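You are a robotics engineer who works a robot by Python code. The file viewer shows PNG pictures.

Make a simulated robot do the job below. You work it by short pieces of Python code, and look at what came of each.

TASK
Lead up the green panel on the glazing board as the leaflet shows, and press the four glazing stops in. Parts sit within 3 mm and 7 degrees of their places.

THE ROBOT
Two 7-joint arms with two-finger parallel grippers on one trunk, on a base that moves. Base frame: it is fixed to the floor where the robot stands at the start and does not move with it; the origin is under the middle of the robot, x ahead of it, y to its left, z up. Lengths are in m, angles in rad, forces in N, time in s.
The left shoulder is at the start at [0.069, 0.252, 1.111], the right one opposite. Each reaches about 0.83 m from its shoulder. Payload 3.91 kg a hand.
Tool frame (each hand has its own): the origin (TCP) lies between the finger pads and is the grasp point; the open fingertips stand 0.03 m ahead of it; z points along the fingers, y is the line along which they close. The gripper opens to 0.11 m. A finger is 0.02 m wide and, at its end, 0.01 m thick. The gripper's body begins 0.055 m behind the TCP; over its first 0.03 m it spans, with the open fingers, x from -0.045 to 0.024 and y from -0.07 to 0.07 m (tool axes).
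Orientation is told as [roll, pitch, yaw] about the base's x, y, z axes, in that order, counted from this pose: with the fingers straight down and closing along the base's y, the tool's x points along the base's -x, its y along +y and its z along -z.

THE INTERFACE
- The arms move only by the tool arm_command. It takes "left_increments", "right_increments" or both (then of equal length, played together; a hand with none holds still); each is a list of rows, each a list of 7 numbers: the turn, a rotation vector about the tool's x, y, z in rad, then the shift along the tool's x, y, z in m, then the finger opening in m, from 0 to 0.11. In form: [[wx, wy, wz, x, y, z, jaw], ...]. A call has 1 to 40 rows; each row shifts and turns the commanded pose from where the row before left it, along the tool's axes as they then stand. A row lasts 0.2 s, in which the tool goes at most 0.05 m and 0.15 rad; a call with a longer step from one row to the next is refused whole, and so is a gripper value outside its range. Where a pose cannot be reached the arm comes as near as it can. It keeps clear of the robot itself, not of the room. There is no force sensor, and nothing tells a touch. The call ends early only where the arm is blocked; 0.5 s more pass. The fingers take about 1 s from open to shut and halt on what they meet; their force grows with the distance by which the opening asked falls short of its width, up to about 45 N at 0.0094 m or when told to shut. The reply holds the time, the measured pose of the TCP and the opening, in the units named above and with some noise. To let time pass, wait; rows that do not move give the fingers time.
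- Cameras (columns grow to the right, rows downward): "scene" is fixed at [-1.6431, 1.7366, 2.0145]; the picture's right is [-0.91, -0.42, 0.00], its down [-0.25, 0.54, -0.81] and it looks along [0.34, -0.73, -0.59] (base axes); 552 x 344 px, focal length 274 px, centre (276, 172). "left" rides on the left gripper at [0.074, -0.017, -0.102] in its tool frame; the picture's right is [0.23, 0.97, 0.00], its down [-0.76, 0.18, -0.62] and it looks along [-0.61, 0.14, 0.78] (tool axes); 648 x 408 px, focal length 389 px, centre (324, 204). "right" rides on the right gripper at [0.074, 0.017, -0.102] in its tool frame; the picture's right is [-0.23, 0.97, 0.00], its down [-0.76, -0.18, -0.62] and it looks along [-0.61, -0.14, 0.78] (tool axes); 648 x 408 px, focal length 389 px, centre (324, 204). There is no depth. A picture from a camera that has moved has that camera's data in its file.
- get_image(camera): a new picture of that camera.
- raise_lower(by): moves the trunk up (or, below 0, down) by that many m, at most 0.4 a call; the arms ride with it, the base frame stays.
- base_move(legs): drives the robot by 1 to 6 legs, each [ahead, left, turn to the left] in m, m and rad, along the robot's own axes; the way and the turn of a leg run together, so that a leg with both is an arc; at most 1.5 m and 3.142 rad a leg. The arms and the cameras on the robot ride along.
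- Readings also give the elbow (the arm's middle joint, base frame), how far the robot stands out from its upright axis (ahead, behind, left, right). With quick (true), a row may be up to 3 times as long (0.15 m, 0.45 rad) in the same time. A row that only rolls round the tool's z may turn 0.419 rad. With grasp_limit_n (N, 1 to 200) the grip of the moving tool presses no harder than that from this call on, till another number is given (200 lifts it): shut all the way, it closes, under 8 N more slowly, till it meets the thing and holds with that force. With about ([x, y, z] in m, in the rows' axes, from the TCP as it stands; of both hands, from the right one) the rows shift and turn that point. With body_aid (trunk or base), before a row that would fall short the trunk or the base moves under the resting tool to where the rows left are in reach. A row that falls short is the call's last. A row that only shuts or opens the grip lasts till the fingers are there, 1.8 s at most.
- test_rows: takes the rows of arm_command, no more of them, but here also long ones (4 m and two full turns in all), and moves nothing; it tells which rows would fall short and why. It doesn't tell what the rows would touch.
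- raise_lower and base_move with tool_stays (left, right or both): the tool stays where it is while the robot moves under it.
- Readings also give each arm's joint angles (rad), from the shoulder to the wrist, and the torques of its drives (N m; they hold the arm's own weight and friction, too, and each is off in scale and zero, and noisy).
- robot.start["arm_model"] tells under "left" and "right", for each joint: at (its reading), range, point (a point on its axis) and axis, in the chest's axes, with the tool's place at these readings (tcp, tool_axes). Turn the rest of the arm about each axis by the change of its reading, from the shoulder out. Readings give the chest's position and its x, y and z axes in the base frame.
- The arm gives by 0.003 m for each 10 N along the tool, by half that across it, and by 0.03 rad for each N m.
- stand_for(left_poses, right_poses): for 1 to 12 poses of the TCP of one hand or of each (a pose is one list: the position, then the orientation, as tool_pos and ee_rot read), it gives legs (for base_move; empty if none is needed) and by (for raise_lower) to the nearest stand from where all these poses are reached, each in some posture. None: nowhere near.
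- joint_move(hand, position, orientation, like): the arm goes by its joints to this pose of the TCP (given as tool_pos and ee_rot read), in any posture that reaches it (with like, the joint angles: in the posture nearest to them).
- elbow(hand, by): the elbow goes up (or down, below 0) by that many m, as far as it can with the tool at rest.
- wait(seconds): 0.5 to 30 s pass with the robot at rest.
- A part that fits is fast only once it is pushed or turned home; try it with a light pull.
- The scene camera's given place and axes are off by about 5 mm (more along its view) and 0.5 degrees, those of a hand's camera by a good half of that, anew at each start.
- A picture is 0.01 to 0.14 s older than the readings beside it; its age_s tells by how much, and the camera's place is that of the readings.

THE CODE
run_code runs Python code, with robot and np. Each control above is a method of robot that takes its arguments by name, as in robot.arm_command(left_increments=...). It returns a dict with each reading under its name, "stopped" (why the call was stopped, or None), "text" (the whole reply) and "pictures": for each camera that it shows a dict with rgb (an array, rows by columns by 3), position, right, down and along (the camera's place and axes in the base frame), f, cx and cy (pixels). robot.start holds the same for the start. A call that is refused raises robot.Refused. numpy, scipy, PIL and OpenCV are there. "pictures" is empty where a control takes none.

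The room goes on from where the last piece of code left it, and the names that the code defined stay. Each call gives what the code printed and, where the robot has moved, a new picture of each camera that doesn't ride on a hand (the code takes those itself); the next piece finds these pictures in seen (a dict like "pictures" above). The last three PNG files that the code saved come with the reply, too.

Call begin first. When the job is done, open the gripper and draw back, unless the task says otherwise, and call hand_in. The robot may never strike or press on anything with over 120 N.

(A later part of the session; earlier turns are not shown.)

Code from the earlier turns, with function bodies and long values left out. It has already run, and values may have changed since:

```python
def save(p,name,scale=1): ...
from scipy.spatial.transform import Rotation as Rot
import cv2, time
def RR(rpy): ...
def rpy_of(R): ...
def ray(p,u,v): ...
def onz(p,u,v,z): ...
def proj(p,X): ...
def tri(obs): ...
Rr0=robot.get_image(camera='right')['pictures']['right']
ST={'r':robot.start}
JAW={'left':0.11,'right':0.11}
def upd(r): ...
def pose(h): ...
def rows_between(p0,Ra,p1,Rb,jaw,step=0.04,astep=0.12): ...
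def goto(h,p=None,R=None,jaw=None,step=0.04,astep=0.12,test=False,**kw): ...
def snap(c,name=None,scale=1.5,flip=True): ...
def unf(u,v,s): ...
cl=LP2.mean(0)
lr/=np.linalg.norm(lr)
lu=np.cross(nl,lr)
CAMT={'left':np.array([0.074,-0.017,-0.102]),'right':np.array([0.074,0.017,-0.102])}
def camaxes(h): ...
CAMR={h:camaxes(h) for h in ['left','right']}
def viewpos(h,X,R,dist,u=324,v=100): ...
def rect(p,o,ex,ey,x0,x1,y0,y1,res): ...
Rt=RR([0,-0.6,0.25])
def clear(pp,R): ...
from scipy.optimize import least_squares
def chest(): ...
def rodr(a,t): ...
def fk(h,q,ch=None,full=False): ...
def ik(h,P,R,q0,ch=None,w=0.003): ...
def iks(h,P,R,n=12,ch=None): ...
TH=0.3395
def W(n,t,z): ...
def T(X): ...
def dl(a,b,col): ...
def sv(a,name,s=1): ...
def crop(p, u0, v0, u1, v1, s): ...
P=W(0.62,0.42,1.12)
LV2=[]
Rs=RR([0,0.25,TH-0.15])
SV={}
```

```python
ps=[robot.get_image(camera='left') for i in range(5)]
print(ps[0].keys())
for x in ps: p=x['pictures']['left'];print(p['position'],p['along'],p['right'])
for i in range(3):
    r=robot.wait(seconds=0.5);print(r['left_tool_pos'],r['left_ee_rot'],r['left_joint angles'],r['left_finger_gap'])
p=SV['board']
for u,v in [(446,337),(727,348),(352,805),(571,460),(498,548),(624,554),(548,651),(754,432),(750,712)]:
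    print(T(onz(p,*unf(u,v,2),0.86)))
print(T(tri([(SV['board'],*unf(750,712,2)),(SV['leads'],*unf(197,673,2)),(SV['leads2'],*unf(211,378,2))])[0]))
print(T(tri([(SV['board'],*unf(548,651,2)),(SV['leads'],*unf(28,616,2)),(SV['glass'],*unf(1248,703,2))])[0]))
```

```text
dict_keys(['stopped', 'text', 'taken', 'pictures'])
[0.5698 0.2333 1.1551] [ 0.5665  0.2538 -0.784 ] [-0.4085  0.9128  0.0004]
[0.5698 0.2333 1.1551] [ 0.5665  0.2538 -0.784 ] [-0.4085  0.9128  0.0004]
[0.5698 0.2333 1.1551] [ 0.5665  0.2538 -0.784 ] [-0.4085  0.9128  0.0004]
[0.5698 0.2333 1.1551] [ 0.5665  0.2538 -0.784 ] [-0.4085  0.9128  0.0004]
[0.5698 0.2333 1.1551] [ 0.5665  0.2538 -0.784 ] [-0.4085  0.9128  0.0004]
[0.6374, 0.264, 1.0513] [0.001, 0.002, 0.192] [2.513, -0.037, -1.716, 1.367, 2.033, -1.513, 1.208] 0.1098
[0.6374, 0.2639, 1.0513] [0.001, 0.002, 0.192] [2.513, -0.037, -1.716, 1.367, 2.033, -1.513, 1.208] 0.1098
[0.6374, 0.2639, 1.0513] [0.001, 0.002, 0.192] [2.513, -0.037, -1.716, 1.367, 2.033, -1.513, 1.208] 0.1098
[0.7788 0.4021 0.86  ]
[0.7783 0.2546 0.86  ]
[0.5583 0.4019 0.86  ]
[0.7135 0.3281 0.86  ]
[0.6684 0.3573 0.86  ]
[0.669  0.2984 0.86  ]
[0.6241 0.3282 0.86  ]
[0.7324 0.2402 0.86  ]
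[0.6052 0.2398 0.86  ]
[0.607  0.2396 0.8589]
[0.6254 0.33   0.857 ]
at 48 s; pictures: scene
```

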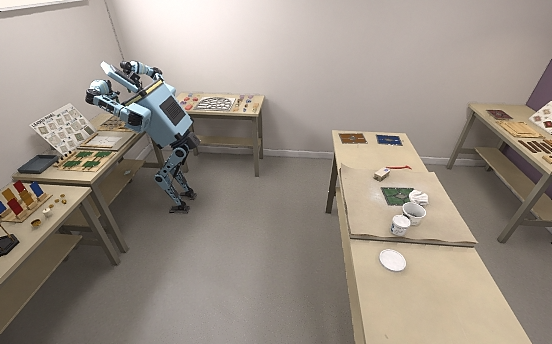

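```python
CV=[]
def RY(yaw,pitch=0.,roll=0.): return RR([roll,pitch,TH+yaw])
plan=[(0.67,0.33,0,0,0.30),(0.70,0.33,0,0,0.22),(0.60,0.30,0,0.1,0.22),(0.67,0.33,0.8,0,0.27),(0.67,0.31,1.57,0,0.28),(0.63,0.33,1.57,0,0.22),(0.65,0.32,0.0,-0.3,0.25),(0.67,0.33,-0.8,0,0.27),(0.67,0.33,-1.57,0,0.28),(0.63,0.30,-1.57,0,0.22),(0.65,0.31,-0.3,0.4,0.25)]
for n,t,yaw,pit,dist in plan:
    Rv=RY(yaw,pit)
    pp=viewpos('left',W(n,t,0.858),Rv,dist,v=110)
    tt=goto('left',pp,Rv,test=True)
    if 'every row' not in tt or pp[2]<0.925: print(T(pp),tt);continue
    r=goto('left',pp,Rv);print(r['left_joint angles'],r.get('left joints allow a turn about the tool\'s z of'))
    upd(robot.wait(seconds=0.5))
    p=snap('left');p['tool']=pose('left');CV.append(p)
sv(np.vstack([np.hstack([crop(p,0,0,648,408,0.7) for p in (CV+CV)[i:i+3]]) for i in range(0,12,3)]),'a.png')
```

```text
left at [0.4812 0.5075 1.0302] [-0.003 -0.001  0.337] err mm [1.9 0.6 2.2] rot [-0.002 -0.002 -0.003] gap 0.1098
[2.63, 0.852, -1.834, 2.185, 1.957, -1.499, 1.272] [4.363, -1.745]
left at [0.537  0.5358 0.9544] [-0.001  0.004  0.34 ] err mm [ 1.   0.8 -1.1] rot [-0.002  0.003  0.001] gap 0.1098
[2.457, 0.798, -1.93, 2.012, 1.78, -1.389, 1.147] [4.189, -1.92]
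left at [0.4616 0.4756 0.9576] [0.009 0.099 0.338] err mm [ 0.6 -1.1  1. ] rot [ 0.009  0.002 -0.002] gap 0.1098
[2.498, 0.778, -1.913, 2.26, 1.876, -1.384, 1.388] [4.363, -1.745]
left at [0.513  0.4985 0.9991] [-0.004  0.007  1.142] err mm [-1.4  1.4 -1.7] rot [-0.008 -0.001  0.003] gap 0.1098
[2.613, 0.754, -1.932, 2.103, 1.916, -1.395, 2.053] [5.061, -1.047]
left at [0.5526 0.48   1.0111] [ 0.001 -0.005  1.916] err mm [1.3 0.1 1.2] rot [0.004 0.003 0.007] gap 0.1098
[2.651, 0.602, -1.995, 1.95, 1.984, -1.349, 2.777] [5.76, -0.349]
left at [0.4923 0.5052 0.9546] [ 0.    -0.004  1.905] err mm [-1.1 -1.6 -0.9] rot [ 0.004  0.001 -0.004] gap 0.1098
[2.628, 0.773, -2.096, 2.201, 1.822, -1.258, 2.85] [5.76, -0.175]
[0.5857 0.3131 0.9686] left hand would fall short: row 14 (row 14: joint 4 at its end (1 is at the shoulder); short by 0.004 m and 0.052 rad; the last pose is in reach with the trunk moved by -0.1 m; with body_aid the robot looks for a place from which the rows are in reach)
left at [0.4849 0.5449 1.0014] [-0.007 -0.006 -0.463] err mm [0.  2.1 0.6] rot [-0.009 -0.002 -0.003] gap 0.1098
[2.566, 0.941, -1.878, 2.168, 1.864, -1.489, 0.37] [3.316, -2.618]
left at [0.499  0.5695 1.0094] [-0.002  0.001 -1.229] err mm [ 0.  -0.2 -0.5] rot [0.    0.002 0.002] gap 0.1098
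[2.503, 0.963, -1.817, 2.086, 1.84, -1.552, -0.48] [2.443, -3.491]
left at [0.4851 0.5057 0.9551] [-0.001  0.003 -1.227] err mm [ 0.2 -1.1 -0.4] rot [0.002 0.002 0.004] gap 0.1098
[2.466, 0.846, -1.878, 2.227, 1.765, -1.412, -0.241] [2.793, -3.316]
left at [0.5313 0.5037 0.9849] [0.    0.403 0.041] err mm [-0.7  0.9  0.9] rot [-0.     0.003  0.001] gap 0.1098
[2.499, 0.562, -1.988, 1.747, 2.175, -1.634, 0.75] [3.84, -2.618]
at 72 s; pictures: scene, a.png
```

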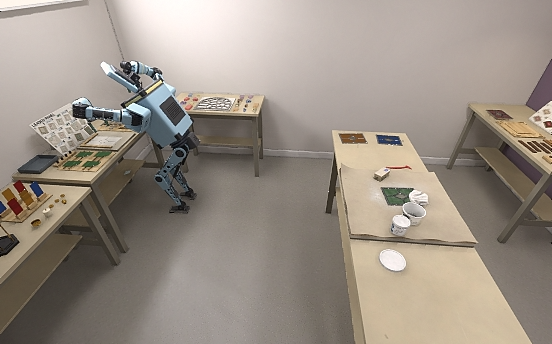

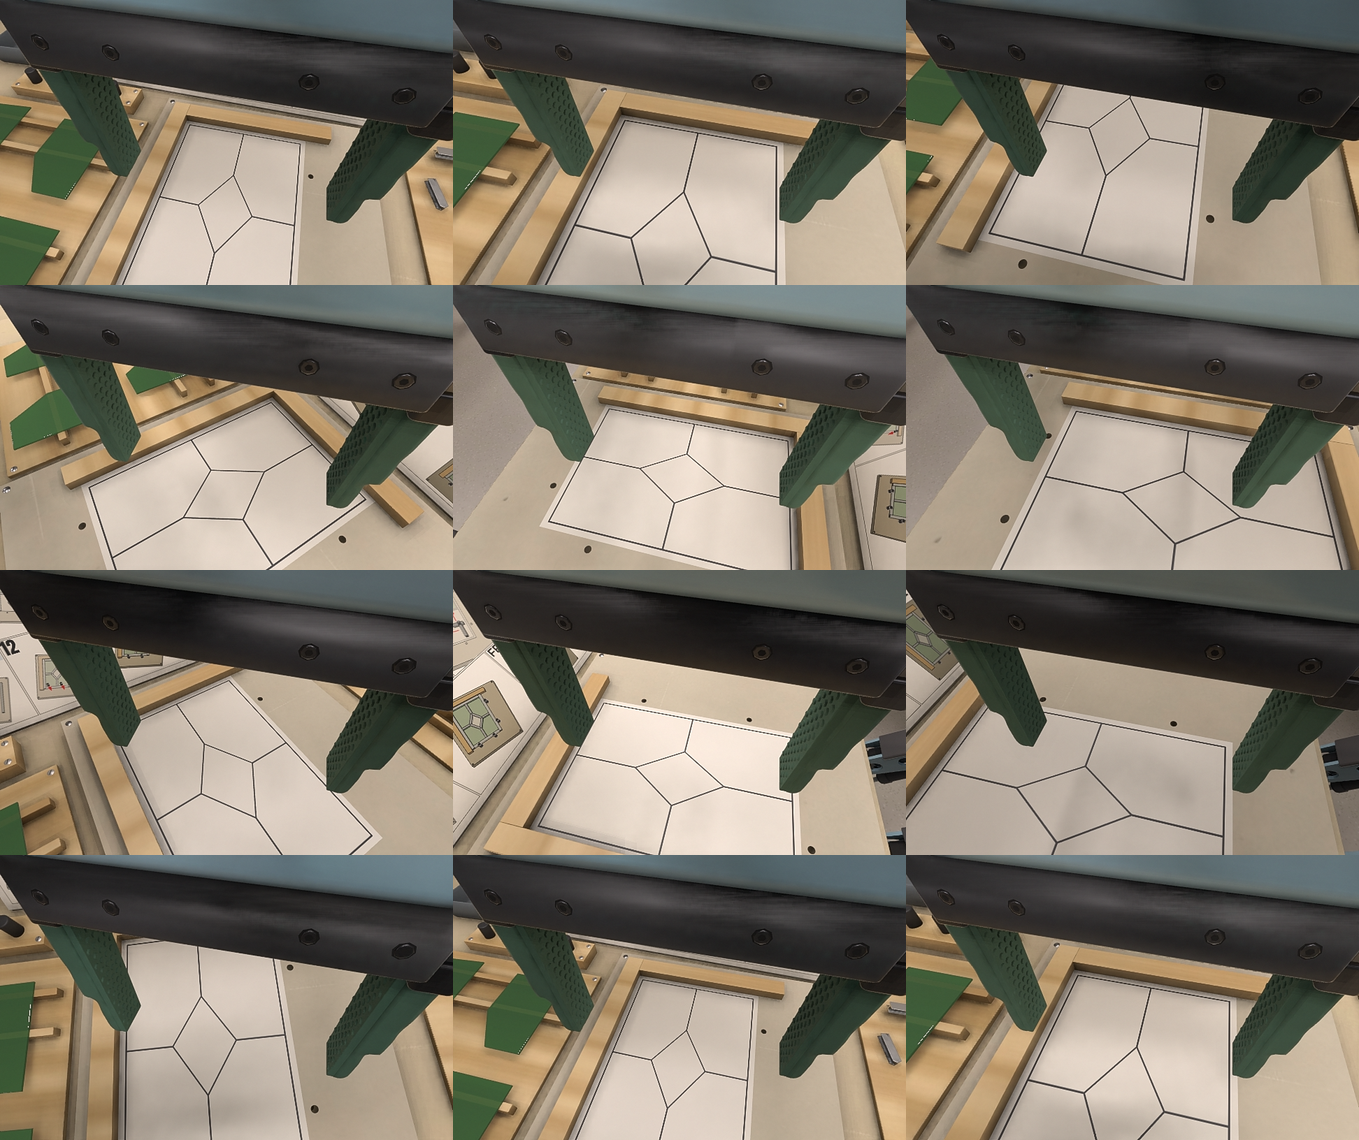

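```python
from scipy.ndimage import map_coordinates
def fixcam(p,d):
    q=dict(p);M=np.array([p['right'],p['down'],p['along']]).T
    U,_,Vt=np.linalg.svd(M);M=U@Vt
    q['position']=np.array(p['position'])+M@d[:3];M=M@Rot.from_rotvec(d[3:6]).as_matrix()
    q['right'],q['down'],q['along']=M.T
    if len(d)>6: q['f']=p['f']*(1+d[6])
    return q
def segs(b):
    n0,t0,z,ang,H,Wd,a,c=b[:8]
    P=[(H,Wd),(H,-Wd),(-H,-Wd),(-H,Wd),(a,0),(0,-c),(-a,0),(0,c),(H,0),(0,-Wd),(-H,0),(0,Wd)]
    P=np.array([W(n0+x*np.cos(ang)-y*np.sin(ang),t0+x*np.sin(ang)+y*np.cos(ang),z) for x,y in P])
    return [(P[i],P[j]) for i,j in [(0,1),(1,2),(2,3),(3,0),(4,5),(5,6),(6,7),(7,4),(4,8),(5,9),(6,10),(7,11)]]
def ridge(p,b,d,rng):
    g=p['rgb'].astype(float)[...,0];q=fixcam(p,d);out=[]
    for k,(A,B) in enumerate(segs(b)):
        for s in np.linspace(0.15,0.85,8 if k>3 else 20):
            X=A+(B-A)*s;u=proj(q,X);e=proj(q,X+(B-A)*0.01)-u;e/=np.linalg.norm(e);nn=np.array([-e[1],e[0]])
            if not(10<u[0]<638 and 10<u[1]<398): continue
            ss=np.arange(-rng-3,rng+3.01,0.25)
            pr=np.mean([map_coordinates(g,[u[1]+ss*nn[1]+w*e[1]-.5,u[0]+ss*nn[0]+w*e[0]-.5],order=1) for w in(-2,-1,0,1,2)],0)
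            i=12+np.argmin(pr[12:-12]);l,r_=pr[i-12],pr[i+12]
            if min(l,r_)<140 or pr[i]>min(l,r_)-50 or abs(l-r_)>30: continue
            w=np.clip(min(l,r_)-15-pr[i-10:i+11],0,None);s0=(w*ss[i-10:i+11]).sum()/w.sum()
            out.append((k,*(u+s0*nn)))
    return np.array(out)
views_c=CV+[SV['board'],SV['leads']]
def resid(x,obs,k1=0):
    d=x[:7];b=x[7:15];sg=segs(b);res=[]
    for p,o in zip(views_c,obs):
        q=fixcam(p,d);AB=proj(q,np.array(sg).reshape(-1,3)).reshape(-1,2,2)[o[:,0].astype(int)]
        e=AB[:,1]-AB[:,0];e/=np.linalg.norm(e,axis=1)[:,None]
        uv=o[:,1:]-[324,204];uv=uv*(1+x[15]*(uv**2).sum(1)[:,None]/389.**2)+[324,204]
        w=uv-AB[:,0];res.append(w[:,0]*e[:,1]-w[:,1]*e[:,0])
    return res
x=np.r_[np.zeros(7),0.669,0.3285,0.858,0,0.111,0.074,0.045,0.0297,0]
for rng in (8,5,3,2):
    obs=[ridge(p,x[7:15],x[:7],rng) for p in views_c]
    s=least_squares(lambda x:np.concatenate(resid(x,obs)),x,loss='soft_l1',f_scale=0.5,x_scale=0.001);x=s.x
    print(rng,[len(o) for o in obs],np.round([np.sqrt((r**2).mean()) for r in resid(x,obs)],2))
print(np.round(x*1000,2))
```

```text
8 [88, 73, 102, 92, 100, 105, 90, 108, 98, 82, 96, 70] [1.12 0.47 1.64 1.4  0.87 1.65 0.64 0.43 0.7  0.29 0.75 0.86]
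5 [91, 82, 102, 93, 101, 108, 95, 113, 101, 84, 94, 74] [1.11 0.44 1.69 1.41 0.88 1.62 0.64 0.43 0.7  0.29 0.76 0.73]
3 [90, 83, 102, 95, 101, 108, 95, 113, 101, 85, 94, 73] [1.12 0.45 1.68 1.41 0.88 1.6  0.64 0.43 0.72 0.29 0.76 0.72]
2 [90, 82, 102, 95, 101, 108, 95, 113, 96, 85, 94, 73] [1.14 0.45 1.67 1.43 0.9  1.44 0.67 0.44 0.72 0.29 0.77 0.7 ]
[ -3.36   2.19  -8.09   3.43   9.14  -3.83  15.41 669.78 328.47 861.18  10.85 111.33  74.3   45.62  29.69 -12.96]
at 72 s; pictures: none, as the robot has not moved
```

```python
def line_res(q,sg,o,k1=0):
    AB=proj(q,np.array(sg).reshape(-1,3)).reshape(-1,2,2)[o[:,0].astype(int)]
    e=AB[:,1]-AB[:,0];e/=np.linalg.norm(e,axis=1)[:,None]
    uv=o[:,1:]-[324,204];uv=uv*(1+k1*(uv**2).sum(1)[:,None]/389.**2)+[324,204]
    w=uv-AB[:,0];return w[:,0]*e[:,1]-w[:,1]*e[:,0]
def shiftcam(q,e):
    q=dict(q);Rw=Rot.from_rotvec(e[3:6]).as_matrix()
    q['position']=q['position']+W(*e[:3])
    for k in('right','down','along'): q[k]=Rw@q[k]
    return q
def res2(y,free_intr=True):
    x=y[:16].copy();E=y[16:].reshape(-1,6);sg=segs(x[7:15])
    r=[line_res(shiftcam(fixcam(p,x[:7]),e),sg,o,x[15])/0.2 for p,o,e in zip(views_c,obs,E)]
    return np.concatenate(r+[(E/([0.0007]*3+[0.002]*3)).ravel(),x[:3]/0.003,x[3:6]/0.005,[x[6]/(0.02 if free_intr else 1e-5),x[15]/(0.05 if free_intr else 1e-5)]])
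for fi in (True,False):
    s=least_squares(res2,np.r_[x,np.zeros(6*len(views_c))],loss='soft_l1',x_scale=0.001,args=(fi,));y=s.x
    print(np.round(y[:16]*1000,2),s.cost,np.sqrt((s.fun[:1000]**2).mean())*0.2)
    print(np.round(y[16:].reshape(-1,6)*1000,1))
```

```text
[  0.02  -0.68  -3.08  -2.69  -3.14  -5.84   0.69 669.43 328.45 859.19   8.73 111.12  74.4   45.61  29.7   -1.09] 54.28331854958239 0.05300530144384265
[[-1.7  0.8  1.   1.   0.7  0.2]
 [ 0.1 -0.5  0.3  0.3  0.8  0.2]
 [ 1.  -0.5 -0.2 -0.8 -2.  -1.1]
 [ 0.8 -0.  -0.7 -1.3 -0.9  0.1]
 [-0.8  0.2 -0.1 -0.4  2.9 -0.4]
 [ 0.4 -0.4  1.  -1.5  1.7 -0.5]
 [-0.6  0.4 -0.2 -1.1  0.8 -0.4]
 [ 0.4 -0.3 -1.2  0.3  0.1 -0.8]
 [-0.4 -0.1 -0.1 -3.6  2.3  2. ]
 [ 0.1  0.1  0.4 -1.4 -0.7  0. ]
 [ 0.3  1.  -0.1  1.3 -1.9  2.7]
 [-0.3 -0.2  0.1  0.3  1.8 -0. ]]
[  0.03  -0.77  -3.    -2.8   -3.26  -5.84  -0.   669.4  328.46 859.     8.69 111.24  74.49  45.65  29.74  -0.  ] 54.836755581894735 0.053339482467317914
[[-1.7  0.8  1.   1.1  0.8  0.3]
 [ 0.1 -0.5  0.3  0.3  0.9  0.2]
 [ 0.9 -0.5 -0.2 -0.8 -1.9 -1.2]
 [ 0.7  0.  -0.7 -1.2 -0.8  0.1]
 [-0.8  0.1 -0.1 -0.4  2.9 -0.4]
 [ 0.4 -0.4  1.  -1.6  2.2 -0.3]
 [-0.6  0.4 -0.2 -1.   0.9 -0.4]
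 [ 0.4 -0.3 -1.2  0.3 -0.  -0.8]
 [-0.4 -0.1 -0.1 -3.7  2.5  1.8]
 [ 0.2  0.1  0.4 -1.4 -0.8 -0. ]
 [ 0.2  1.  -0.1  1.4 -2.   2.7]
 [-0.3 -0.2  0.  -0.1  1.4 -0.2]]
at 72 s; pictures: none, as the robot has not moved
```

```python
DCAM={'left':y[:6].copy(),'right':np.zeros(6)};BRD=y[7:15].copy()
def jaw(h,j,n=1,**kw):
    JAW[h]=j;r=upd(robot.arm_command(**{h+'_increments':[[0,0,0,0,0,0,j]]*n},**kw));return r[h+'_finger_gap']
goto('left',W(0.66,0.31,0.95),RY(0))
FV=[]
for j in (0.11,0.08,0.05,0.02,0.0):
    jaw('left',j);upd(robot.wait(seconds=0.5));p=snap('left');p['gap']=ST['r']['left_finger_gap'];p['tool']=pose('left');FV.append(p);print(p['gap'])
sv(np.vstack([np.hstack([crop(FV[2],220,120,460,320,3),crop(FV[3],220,120,460,320,3)]),np.hstack([crop(FV[4],220,120,460,320,3),crop(FV[1],180,120,420,320,3)])]),'a.png')
```

```text
left at [0.5199 0.5121 0.9499] [-0.007 -0.003  0.341] err mm [ 0.8  0.  -0.1] rot [-0.006 -0.005  0.001] gap 0.1098
0.1098
0.0798
0.0502
0.0203
0.0003
at 79 s; pictures: scene, a.png
```

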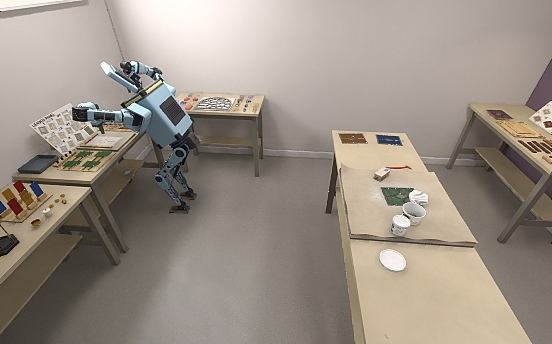

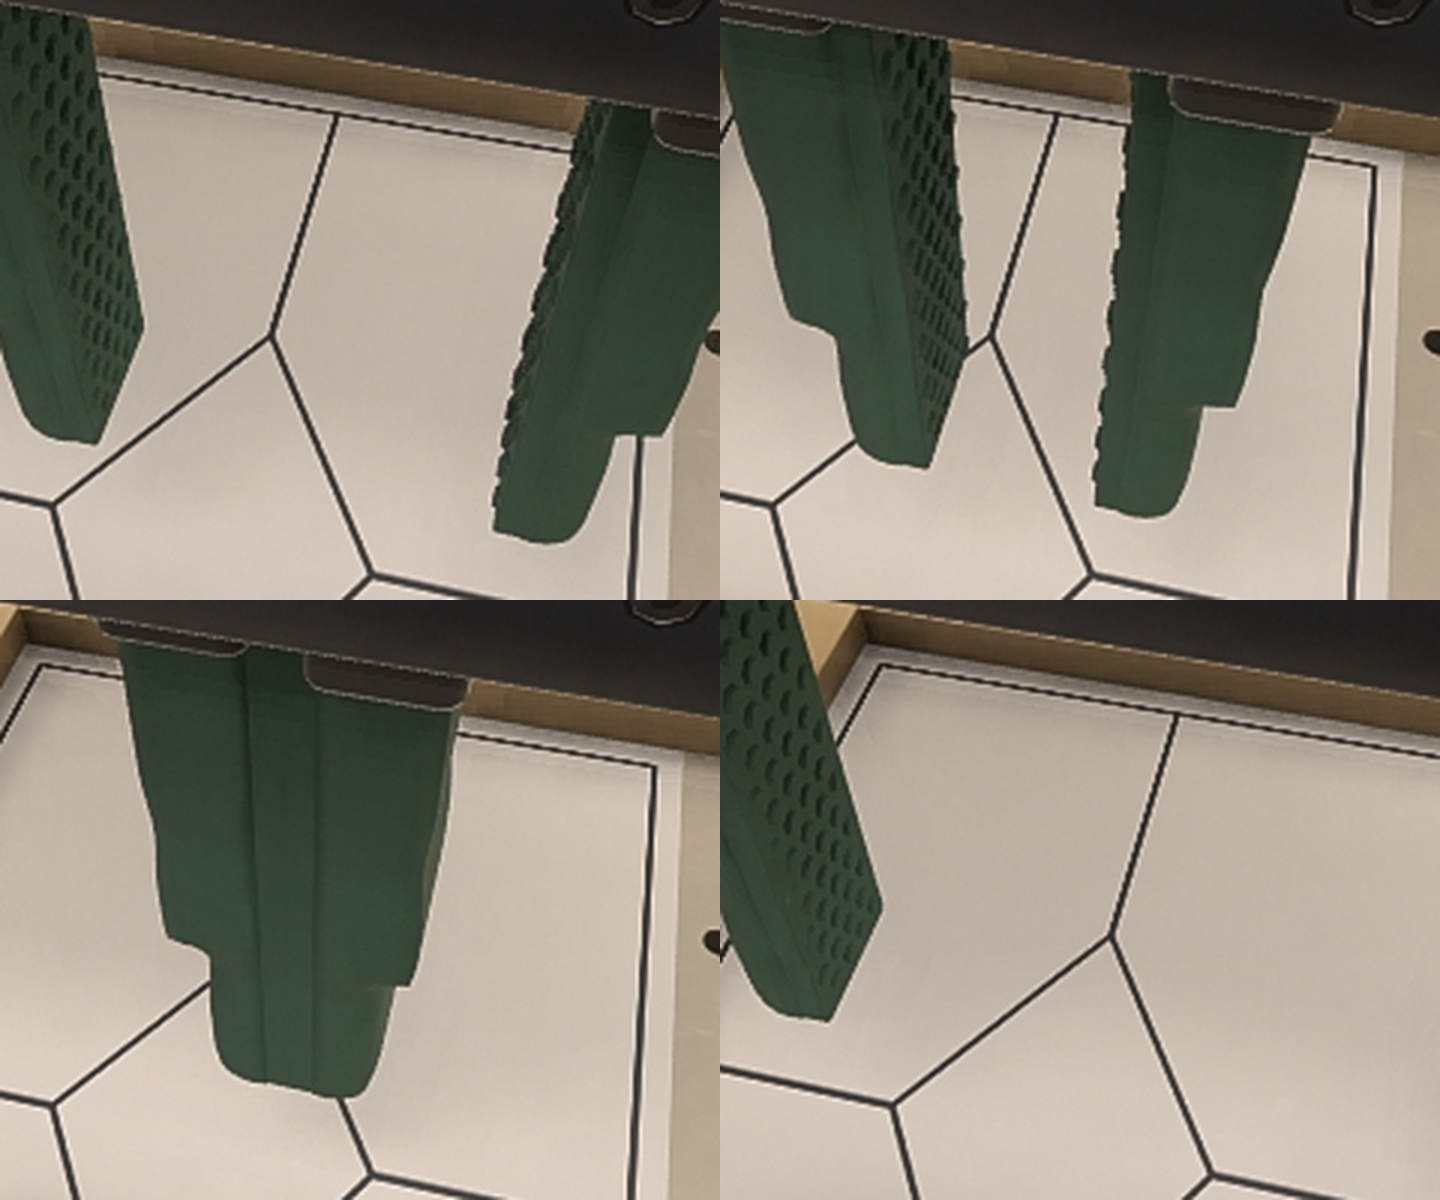

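```python
# nominal camera in tool frame, from many pictures
Ms=[];Ps=[]
for p in CV+FV:
    tp,tR=p['tool'];Ms.append(tR.T@np.array([p['right'],p['down'],p['along']]).T);Ps.append(tR.T@(p['position']-tp))
M=np.mean(Ms,0);U,_,Vt=np.linalg.svd(M);M=U@Vt;Pc=np.mean(Ps,0);print(M,Pc,np.std(Ps,0))
CAMR['left']=M;CAMT['left']=Pc
def toolcam(h): 
    return fixcam(dict(position=CAMT[h],right=CAMR[h][:,0],down=CAMR[h][:,1],along=CAMR[h][:,2],f=389.3,cx=324.,cy=204.),DCAM[h])
tc=toolcam('left')
ob=[(0.0502,1,0,220+96/3,120+443/3),(0.0502,1,1,220+144/3,120+325/3),(0.0502,-1,0,220+493/3,120+529/3),(0.0203,1,0,220+208/3,120+468/3),(0.0203,1,1,220+248/3,120+345/3),(0.0203,-1,0,220+377/3,120+505/3),(0.0798,1,0,180+109/3,120+421/3),(0.0798,1,1,180+163/3,120+308/3),(0.1098,1,0,361/2,505/2),(0.1098,1,1,402/2,432/2),(0.1098,-1,0,935/2,631/2),(0.1098,-1,1,934/2,538/2)]
def f(v):
    return np.concatenate([proj(tc,[v[k],v[2]+s*(g/2+v[3]),v[4]])-unf(a,b,1) for g,s,k,a,b in ob])
s=least_squares(f,[0.01,-0.01,0,0,0.03]);print(s.x*1000,s.fun.round(1))
```

```text
[[ 0.2271 -0.7615 -0.6071]
 [ 0.9739  0.1777  0.1415]
 [ 0.0002 -0.6234  0.7819]] [ 0.0733 -0.0171 -0.1025] [0.0008 0.0009 0.0008]
[  8.9536 -10.132    0.0632   0.7107  28.9029] [-0.  -0.4  0.3 -0.4 -0.3 -0.5  0.2 -0.1  0.4 -0.7  0.8  0.1  0.   0.1  0.   0.6 -0.6 -0.1 -0.3  0.6  0.1  0.7 -0.6  0. ]
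at 79 s; pictures: none, as the robot has not moved
```

```python
def cam_from_tool(p,h='left'):
    tp,tR=p['tool'];q=dict(p);q['position']=tp+tR@CAMT[h];q['right'],q['down'],q['along']=(tR@CAMR[h]).T;return q
for p in CV+FV:
    tp,tR=p['tool'];q=cam_from_tool(p)
    print(T(p['position']-q['position'])*1000, T(Rot.from_matrix(np.array([p['right'],p['down'],p['along']]).T@(tR@CAMR['left']).T).as_rotvec())*1000)
old=views_c;oldobs=obs
views_c=[cam_from_tool(p) for p in CV];obs=oldobs[:10]
s=least_squares(res2,np.r_[x,np.zeros(6*len(views_c))],loss='soft_l1',x_scale=0.001,args=(False,));y2=s.x
print(np.round(y2[:16]*1000,2),s.cost)
print(np.round(y2[16:].reshape(-1,6)*1000,1))
```

```text
[ 2.0696 -1.0263 -1.3037] [-0.9687  1.5277  1.3995]
[-0.1324  0.7685 -0.3504] [-0.4135 -0.2911 -0.9597]
[-0.8846  1.1264  0.3453] [1.4414 0.7815 1.4328]
[-0.4049 -0.6855  2.1181] [ 1.5171  2.1833 -0.0791]
[ 1.6642 -1.4432 -0.1923] [-0.0444  0.5455  1.043 ]
[1.566  0.6435 0.5509] [-1.2742 -2.6639  0.7239]
[ 0.6874 -0.6464 -0.8135] [ 0.1404 -1.6806 -0.7232]
[-0.0237  0.0841  0.4765] [-1.8689  0.0676 -1.182 ]
[1.9007 1.1507 0.8892] [-0.2779  0.813   0.1149]
[ 0.1121  0.0982 -0.6507] [0.6646 0.0953 0.3913]
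[ 0.0501  0.1166 -0.207 ] [-0.2661 -0.2794 -0.4837]
[ 0.1444  0.0833 -0.207 ] [-0.1805 -0.144  -0.5632]
[ 0.1444  0.0833 -0.207 ] [-0.2586 -0.1446 -0.4882]
[ 0.0501  0.1166 -0.207 ] [-0.2586 -0.1446 -0.4882]
[ 0.1444  0.0833 -0.207 ] [-0.2586 -0.1446 -0.4882]
[  0.33  -1.39  -4.53  -2.76  -4.53  -4.02   0.   668.68 328.52 857.89   6.38 112.18  75.12  46.04  29.99  -0.  ] 45.39361083602594
[[-0.3  0.   0.  -0.4  0.7  1.4]
 [ 0.2  0.2 -0.3  0.2  0.7 -0.7]
 [-0.5  0.6 -0.   0.3 -0.2  0.3]
 [-0.2 -0.2  1.6 -0.5  1.5 -0.2]
 [-0.1 -1.   0.  -0.6  3.   0.4]
 [ 0.9  1.   1.3 -1.5 -0.6  0.4]
 [-0.2 -0.3 -0.8 -0.8 -0.4 -1.3]
 [-0.2 -0.6 -0.5 -1.6 -0.3 -2.1]
 [ 0.4  0.4  0.5 -4.4  3.   1.9]
 [ 0.2 -0.1 -0.5 -1.  -0.7  0.1]]
at 79 s; pictures: none, as the robot has not moved
```

```python
CAMT['left']=np.array([0.074,-0.017,-0.102])
def avgcam(p,h='left'):
    if 'tool' not in p: return dict(p)
    q=cam_from_tool(p,h);o=dict(p)
    for k in('position','right','down','along'): o[k]=(np.array(p[k])+q[k])/2
    return o
views_c=[avgcam(p) for p in old];obs=oldobs
def res3(y):
    x=y[:16].copy();x[11:15]=[.112,.075,.046,.030];x[6]=0;x[15]=0
    yy=y[:-3].copy();yy[:16]=x
    DCAM['left']=x[:6];tc=toolcam('left');v=y[-3:]
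    fr=np.concatenate([proj(tc,[v[0]*(1-2*k),s*(g/2+v[1]),v[2]])-unf(a,b,1) for g,s,k,a,b in ob])/0.5
    return np.r_[res2(yy,False),fr,(v[2]-0.030)/0.0004,y[11:15]-x[11:15],y[6],y[15]]
s=least_squares(res3,np.r_[y[:16],np.zeros(6*len(views_c)),0.01,0.0007,0.03],loss='soft_l1',x_scale=0.001);y3=s.x
print(np.round(y3[:16]*1000,2),s.cost,y3[-3:]*1000)
print(np.round(y3[16:-3].reshape(-1,6)*1000,1))
DCAM['left']=y3[:6].copy();BRD=y3[7:15].copy();BRD[4:]=[.112,.075,.046,.030]
print(toolcam('left'))
```

```text
[ -0.17  -1.06  -3.24  -3.26  -3.03  -6.25  -0.   669.23 328.56 857.03   9.17 112.    75.    46.    30.     0.  ] 70.62848032428742 [ 9.5936  0.8713 30.0089]
[[-1.3  0.4  0.5  0.4  0.7  0.9]
 [ 0.2 -0.  -0.2  0.   1.4 -0.2]
 [ 0.1 -0.1 -0.3 -0.4 -0.8 -0.4]
 [ 0.2 -0.3  0.3 -1.   0.3 -0.1]
 [-0.2 -0.8 -0.1 -0.7  2.8  0. ]
 [ 0.7  0.   0.9 -1.9  0.8  0.1]
 [-0.5  0.3 -0.6 -0.6  0.6 -0.8]
 [ 0.2 -0.  -0.9 -0.3 -0.1 -1.4]
 [ 0.2  0.4 -0.  -3.6  2.9  2. ]
 [ 0.5  0.  -0.2 -1.6 -0.6  0.2]
 [-0.1  0.8  0.3  1.3 -1.3  2.7]
 [-0.6 -2.1  0.3 -0.2  1.9 -0.2]]
{'position': array([ 0.0767, -0.0178, -0.1039]), 'right': array([0.23  , 0.9732, 0.0064]), 'down': array([-0.758 ,  0.1833, -0.6259]), 'along': array([-0.6103,  0.1391,  0.7799]), 'f': 389.3, 'cx': 324.0, 'cy': 204.0}
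at 79 s; pictures: none, as the robot has not moved
```

```python
THB=TH+0.008;OB=W(BRD[0],BRD[1],BRD[2]);RB=Rot.from_euler('z',THB).as_matrix()
def Bw(X): return OB+np.asarray(X,float)@RB.T/1000
def Bt(X): return (np.asarray(X,float)-OB)@RB*1000
def RYb(yaw,pitch=0.,roll=0.): return RR([roll,pitch,THB+yaw])
def cal(p,h='left'):
    "calibrated camera, in board frame mm"
    q=fixcam(avgcam(p,h),DCAM[h]);q['position']=Bt(q['position'])
    for k in('right','down','along'): q[k]=q[k]@RB
    return q
def shot(h='left',w=True):
    if w: upd(robot.wait(seconds=0.5))
    p=snap(h);p['tool']=pose(h);q=cal(p,h);q['raw']=p;q['gap']=ST['r'][h+'_finger_gap'];q['hand']=h;return q
def gob(h,X,yaw=None,pitch=0.,**kw):
    return goto(h,Bw(X),None if yaw is None else RYb(yaw,pitch),**kw)
def look(X,yaw=0,pitch=0,dist=220,v=100,u=324,h='left',minz=60):
    Rv=RYb(yaw,pitch);pp=viewpos(h,Bw(X),Rv,dist/1000,u=u,v=v)
    assert Bt(pp)[2]>minz,Bt(pp)
    tt=goto(h,pp,Rv,test=True)
    if 'every row' not in tt: print(Bt(pp),tt);return None
    goto(h,pp,Rv);return shot(h)
def top(q,x0,x1,y0,y1,z,res=0.25,grid=10):
    "plan view: up = +x, left = +y"
    a=rect(q,np.array([0,0,z]),np.array([0,-1.,0]),np.array([1.,0,0]),-y1,-y0,x0,x1,res).copy()
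    if grid:
        for gx in np.arange(np.ceil(x0/grid)*grid,x1,grid):
            r=int(round((x1-gx)/res));cv2.line(a,(0,r),(6,r),(255,0,0),1)
            if gx%(2*grid)==0: cv2.putText(a,'%d'%gx,(8,r+4),0,0.4,(255,0,0),1)
        for gy in np.arange(np.ceil(y0/grid)*grid,y1,grid):
            c=int(round((y1-gy)/res));cv2.line(a,(c,0),(c,6),(0,0,255),1)
            if gy%(2*grid)==0: cv2.putText(a,'%d'%gy,(c-12,18),0,0.4,(0,0,255),1)
    return a
SVc={k:cal(v) for k,v in SV.items()}
a=SVc['leads'];b=SVc['leads3'];c=SVc['leads2']
for nm,A,Bq in [('short border L top near',(659,470),(647,688)),('R top near',(951,483),(1018,712)),('rail end bot',(699,509),(696,739)),('lead flat',(549,369),(513,550))]:
    print(nm,tri([(a,*unf(*A,2)),(b,*unf(*Bq,2))]))
jaw('left',0.11)
gob('left',[-20,-150,130],0)
q1=look([30,-215,0],0,-0.45,dist=190,v=110,minz=45)
sv(crop(q1,150,130,510,408,4),'a.png')
```

```text
short border L top near (array([  20.9942, -293.3424,   63.4723]), [array([ 0.2, -0.2]), array([-0.2,  0.3])])
R top near (array([  35.3163, -420.251 ,   26.2395]), [array([ 0. , -0.1]), array([-0. ,  0.1])])
rail end bot (array([  17.9139, -310.1169,   25.1735]), [array([-0.1,  0.1]), array([ 0.1, -0.2])])
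lead flat (array([  88.1977, -233.1367,   17.039 ]), [array([-0.6, -0.4]), array([0.7, 0.6])])
left at [0.5518 0.3846 0.9853] [0.001 0.001 0.348] err mm [-2.1 -0.2 -1.7] rot [0.001 0.001 0.   ] gap 0.1098
left at [0.5907 0.3276 0.918 ] [ 0.002 -0.453  0.342] err mm [-0.5 -0.3 -0.4] rot [ 0.003 -0.002 -0.005] gap 0.1098
at 83 s; pictures: scene, a.png
```

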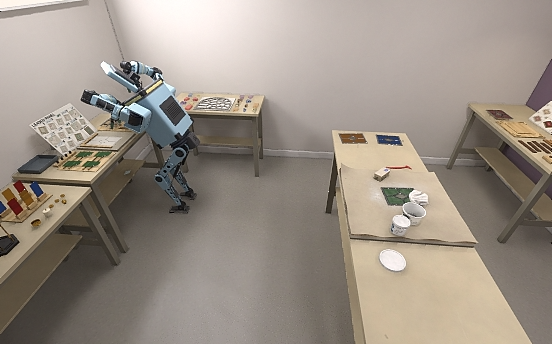

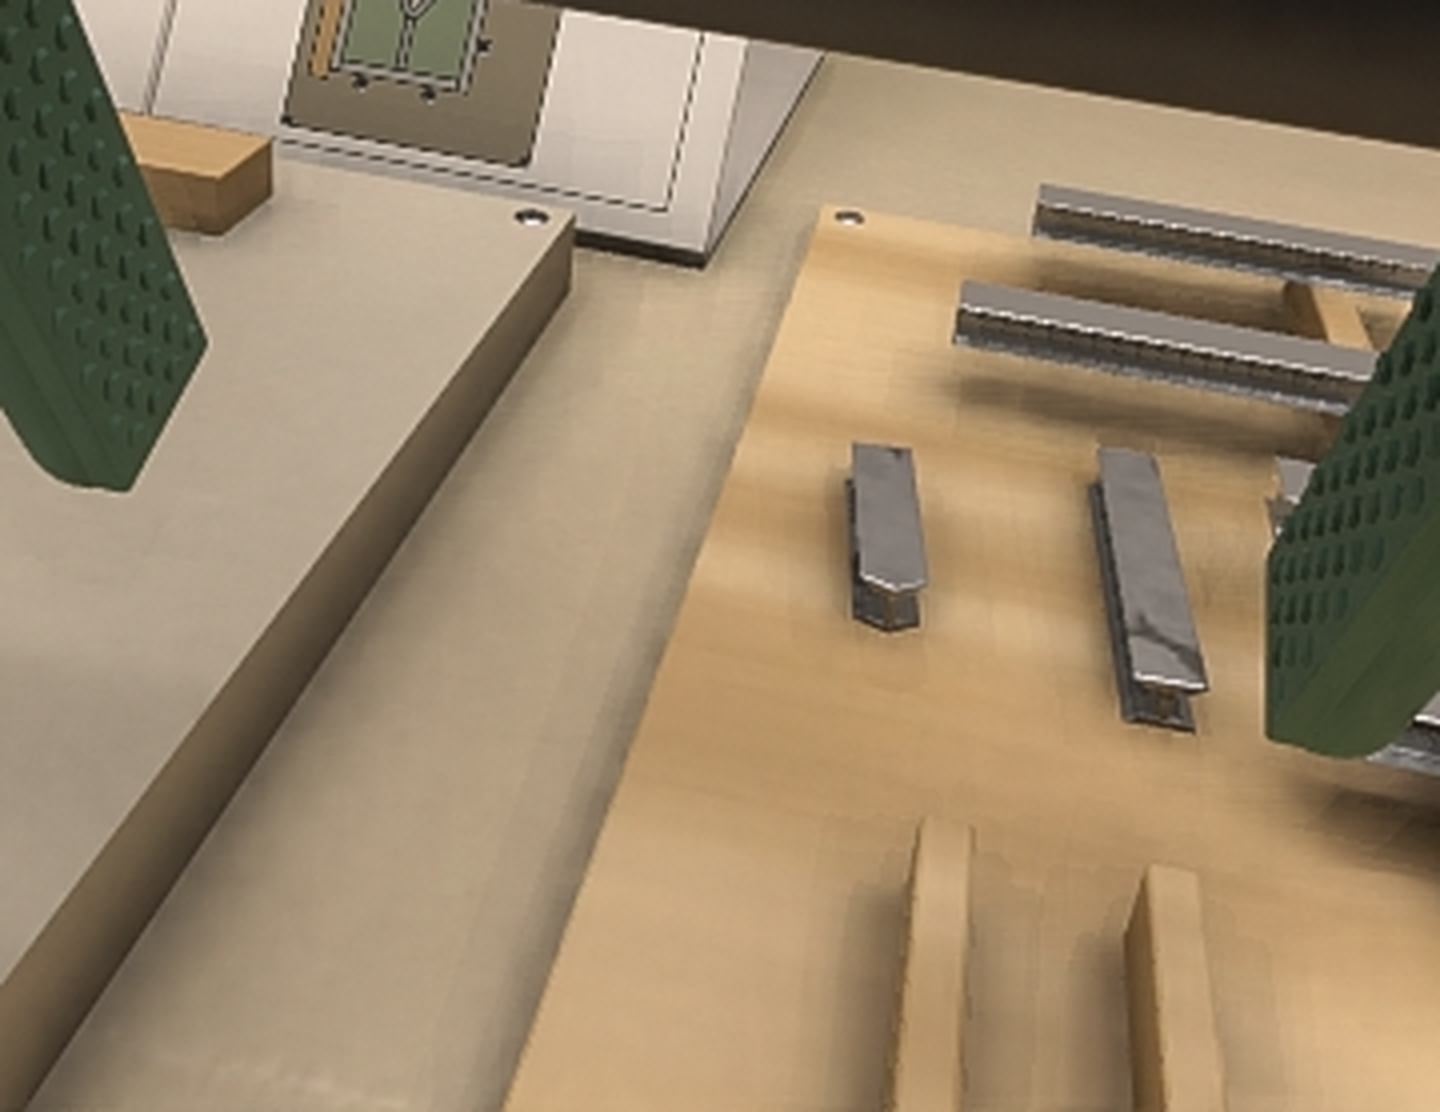

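```python
for u,v in [(275,197),(80,0),(0,385),(400,128)]:
    X=onz(Rr0,u/1.5,v/1.5,0.845);print(X,Bt(X))
s=snap('scene')
for u,v in [(265,95),(262,116),(200,112)]:
    X=onz(s,u,v,0.845);print(X,Bt(X))
c,C=chest();print('robot',Bt([*ST['r']['robot x, y, heading'][:2],0]),'shoulder',Bt(c+C@[0.02,0.252,0]))
print(tri([(q1,*unf(150+853/4,130+444/4,1)),(SVc['leads'],*unf(549,369,2))]))
print(tri([(q1,*unf(150+848/4,130+218/4,1)),(SVc['leads3'],*unf(530,371,2))]))
print(tri([(q1,*unf(150+531/4,130+217/4,1)),(SVc['leads'],*unf(435,276,2))]))
print(tri([(q1,*unf(150+962/4,130+283/4,1)),(SVc['leads'],*unf(580,289,2))]))
```

```text
[ 0.5504 -0.1862  0.845 ] [-217.7553 -685.6834  -12.0281]
[ 0.3777 -0.2502  0.845 ] [-401.9477 -687.0791  -12.0281]
[ 0.6957 -0.589   0.845 ] [ -218.2649 -1113.8777   -12.0281]
[ 0.5165 -0.0615  0.845 ] [-207.1347 -556.9715  -12.0281]
[-0.2174 -1.0278  0.845 ] [-1226.2905 -1215.5105   -12.0281]
[-0.4484 -0.5036  0.845 ] [-1264.911   -644.0551   -12.0281]
[ 0.1725 -0.3211  0.845 ] [-619.0271 -683.8057  -12.0281]
robot [-446.693  -199.9028 -857.0281] shoulder [-373.2732   48.7127  253.7939]
(array([ 100.6991, -227.7632,   -6.8486]), [array([1.1, 0.6]), array([-0.7, -0.2])])
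(array([ 209.5382, -216.1951,  -12.9692]), [array([-0.2, -0.1]), array([0.2, 0.1])])
(array([ 153.8382, -157.0075,   -1.3744]), [array([0.7, 0.3]), array([-0.5, -0.1])])
(array([ 143.5906, -241.2811,    5.5391]), [array([0.8, 0.4]), array([-0.6, -0.2])])
at 83 s; pictures: none, as the robot has not moved
```

```python
gob('left',[-30,-150,150],0)
r=upd(robot.base_move(legs=[[0.0,-0.16,0]]))
c,C=chest();print('robot',Bt([*ST['r']['robot x, y, heading'][:2],0]),r['robot x, y, heading'],'shoulder',Bt(c+C@[0.02,0.252,0]))
RV={}
for k,(X,yaw,pit,dist) in {'a':([110,-300,0],0,0.2,270),'b':([110,-420,0],0,0.2,270),'c':([-80,-300,0],0,0.25,270),'d':([-60,-470,0],0,0.25,250)}.items():
    RV[k]=look(X,yaw,pit,dist,v=115)
sv(np.hstack([top(RV['a'],0,230,-380,-200,0,0.3),top(RV['b'],0,230,-540,-340,0,0.3)]),'a.png')
sv(np.hstack([top(RV['c'],-200,30,-400,-200,0,0.3),top(RV['d'],-200,30,-550,-370,0,0.3)]),'b.png')
```

```text
left at [0.5461 0.3821 1.0081] [-0.004  0.004  0.348] err mm [1.6 0.7 1.1] rot [-0.005  0.002  0.001] gap 0.1098
robot [-443.1309 -367.4294 -857.0281] [0.2301, 0.0363, 0.342] shoulder [-373.4069 -112.585   253.4739]
left at [0.7203 0.2748 1.0038] [0.001 0.204 0.349] err mm [ 0.3 -0.5  0.3] rot [-0.     0.004  0.001] gap 0.1098
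left at [0.7616 0.1616 1.0035] [-0.001  0.197  0.348] err mm [ 0.7 -0.9  0. ] rot [ 0.    -0.003  0.001] gap 0.1098
left at [0.5475 0.2157 1.0051] [0.003 0.252 0.35 ] err mm [-0.8  2.6  1.3] rot [0.002 0.003 0.002] gap 0.1098
left at [0.627  0.06   0.9852] [0.002 0.257 0.346] err mm [-0.8 -3.2  0.9] rot [-0.001  0.007 -0.002] gap 0.1098
at 94 s; pictures: scene, a.png, b.png
```

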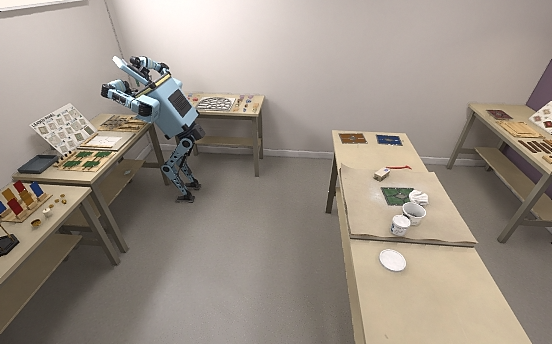

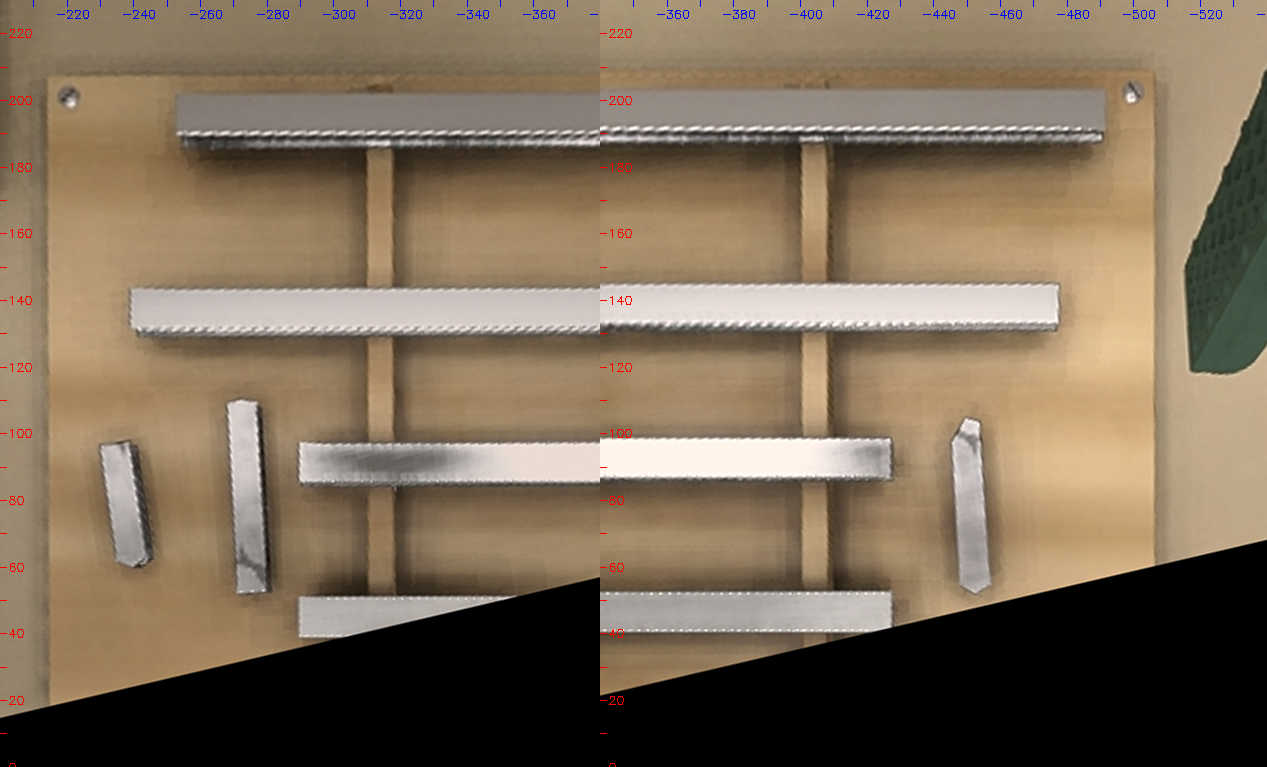

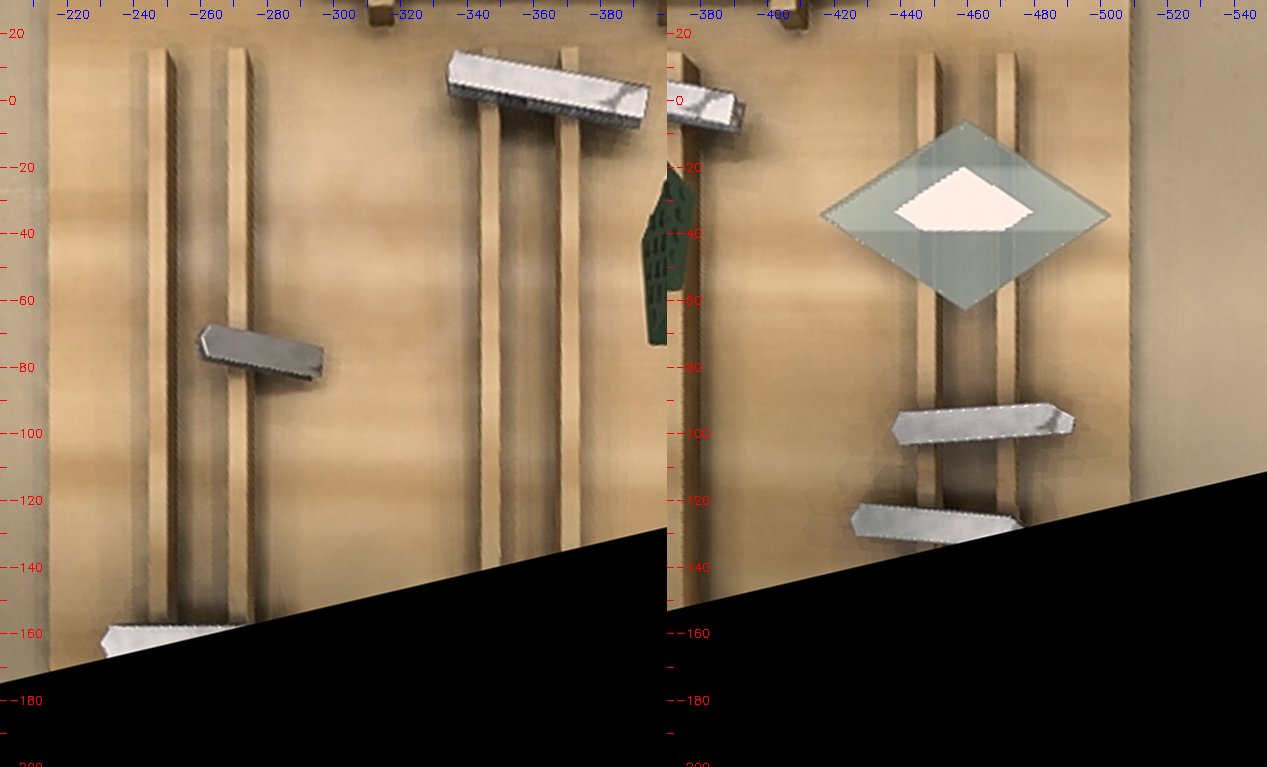

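```python
gob('left',[20,-300,130],-np.pi/2)
Rv=RYb(-np.pi/2,-0.62)
pp=viewpos('left',Bw([46,-290,0]),Rv,0.125,u=324,v=25);print(Bt(pp),Bt(pp+Rv@CAMT['left']),Bt(pp+Rv@[0.01,0,0.03]))
print(goto('left',pp,Rv,test=True))
if Bt(pp+Rv@[0.01,0,0.03])[2]>20:
    goto('left',pp,Rv);q2=shot()
    u=proj(q2,[46,-290,0]);u=(np.array([648,408])-u).astype(int);print(u)
    sv(crop(q2,170,200,470,408,4.5),'a.png')
```

```text
left at [0.6423 0.2586 0.9871] [-0.001 -0.005 -1.229] err mm [-0.3  1.2  0.1] rot [-0.005 -0.001 -0.006] gap 0.1098
[  56.2132 -315.2248   41.7888] [  39.2132 -195.7322   81.8078] [  56.2132 -324.517    11.5621]
every row is in reach
at 97 s; pictures: scene
```

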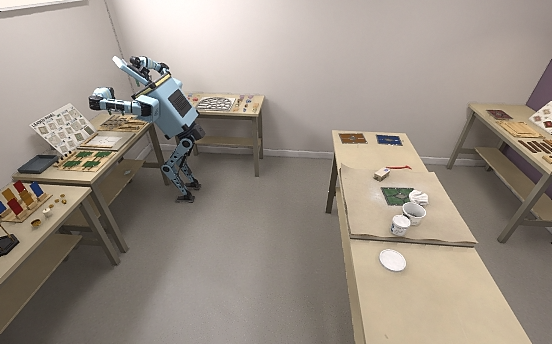

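```python
Rv=RYb(-np.pi/2,-0.72)
pp=viewpos('left',Bw([46,-290,0]),Rv,0.14,u=324,v=22);print(Bt(pp),Bt(pp+Rv@CAMT['left']),Bt(pp+Rv@[0.01,0,0.03]))
if Bt(pp+Rv@[0.01,0,0.03])[2]>19:
    goto('left',pp+[0,0,0.04],Rv);goto('left',pp,Rv);q2=shot()
    sv(crop(q2,220,270,420,408,7),'a.png')
```

```text
[  55.5947 -299.1842   53.4489] [  38.5947 -176.2934   81.3386] [  55.5947 -311.4477   24.3009]
left at [0.676  0.2704 0.9511] [ 0.011 -0.72  -1.227] err mm [0.2 0.1 0.6] rot [ 0.003 -0.008  0.004] gap 0.1098
left at [0.6758 0.2696 0.9103] [-0.001 -0.72  -1.22 ] err mm [ 0.  -0.7 -0.2] rot [-0.     0.001  0.003] gap 0.1098
at 100 s; pictures: scene, a.png
```

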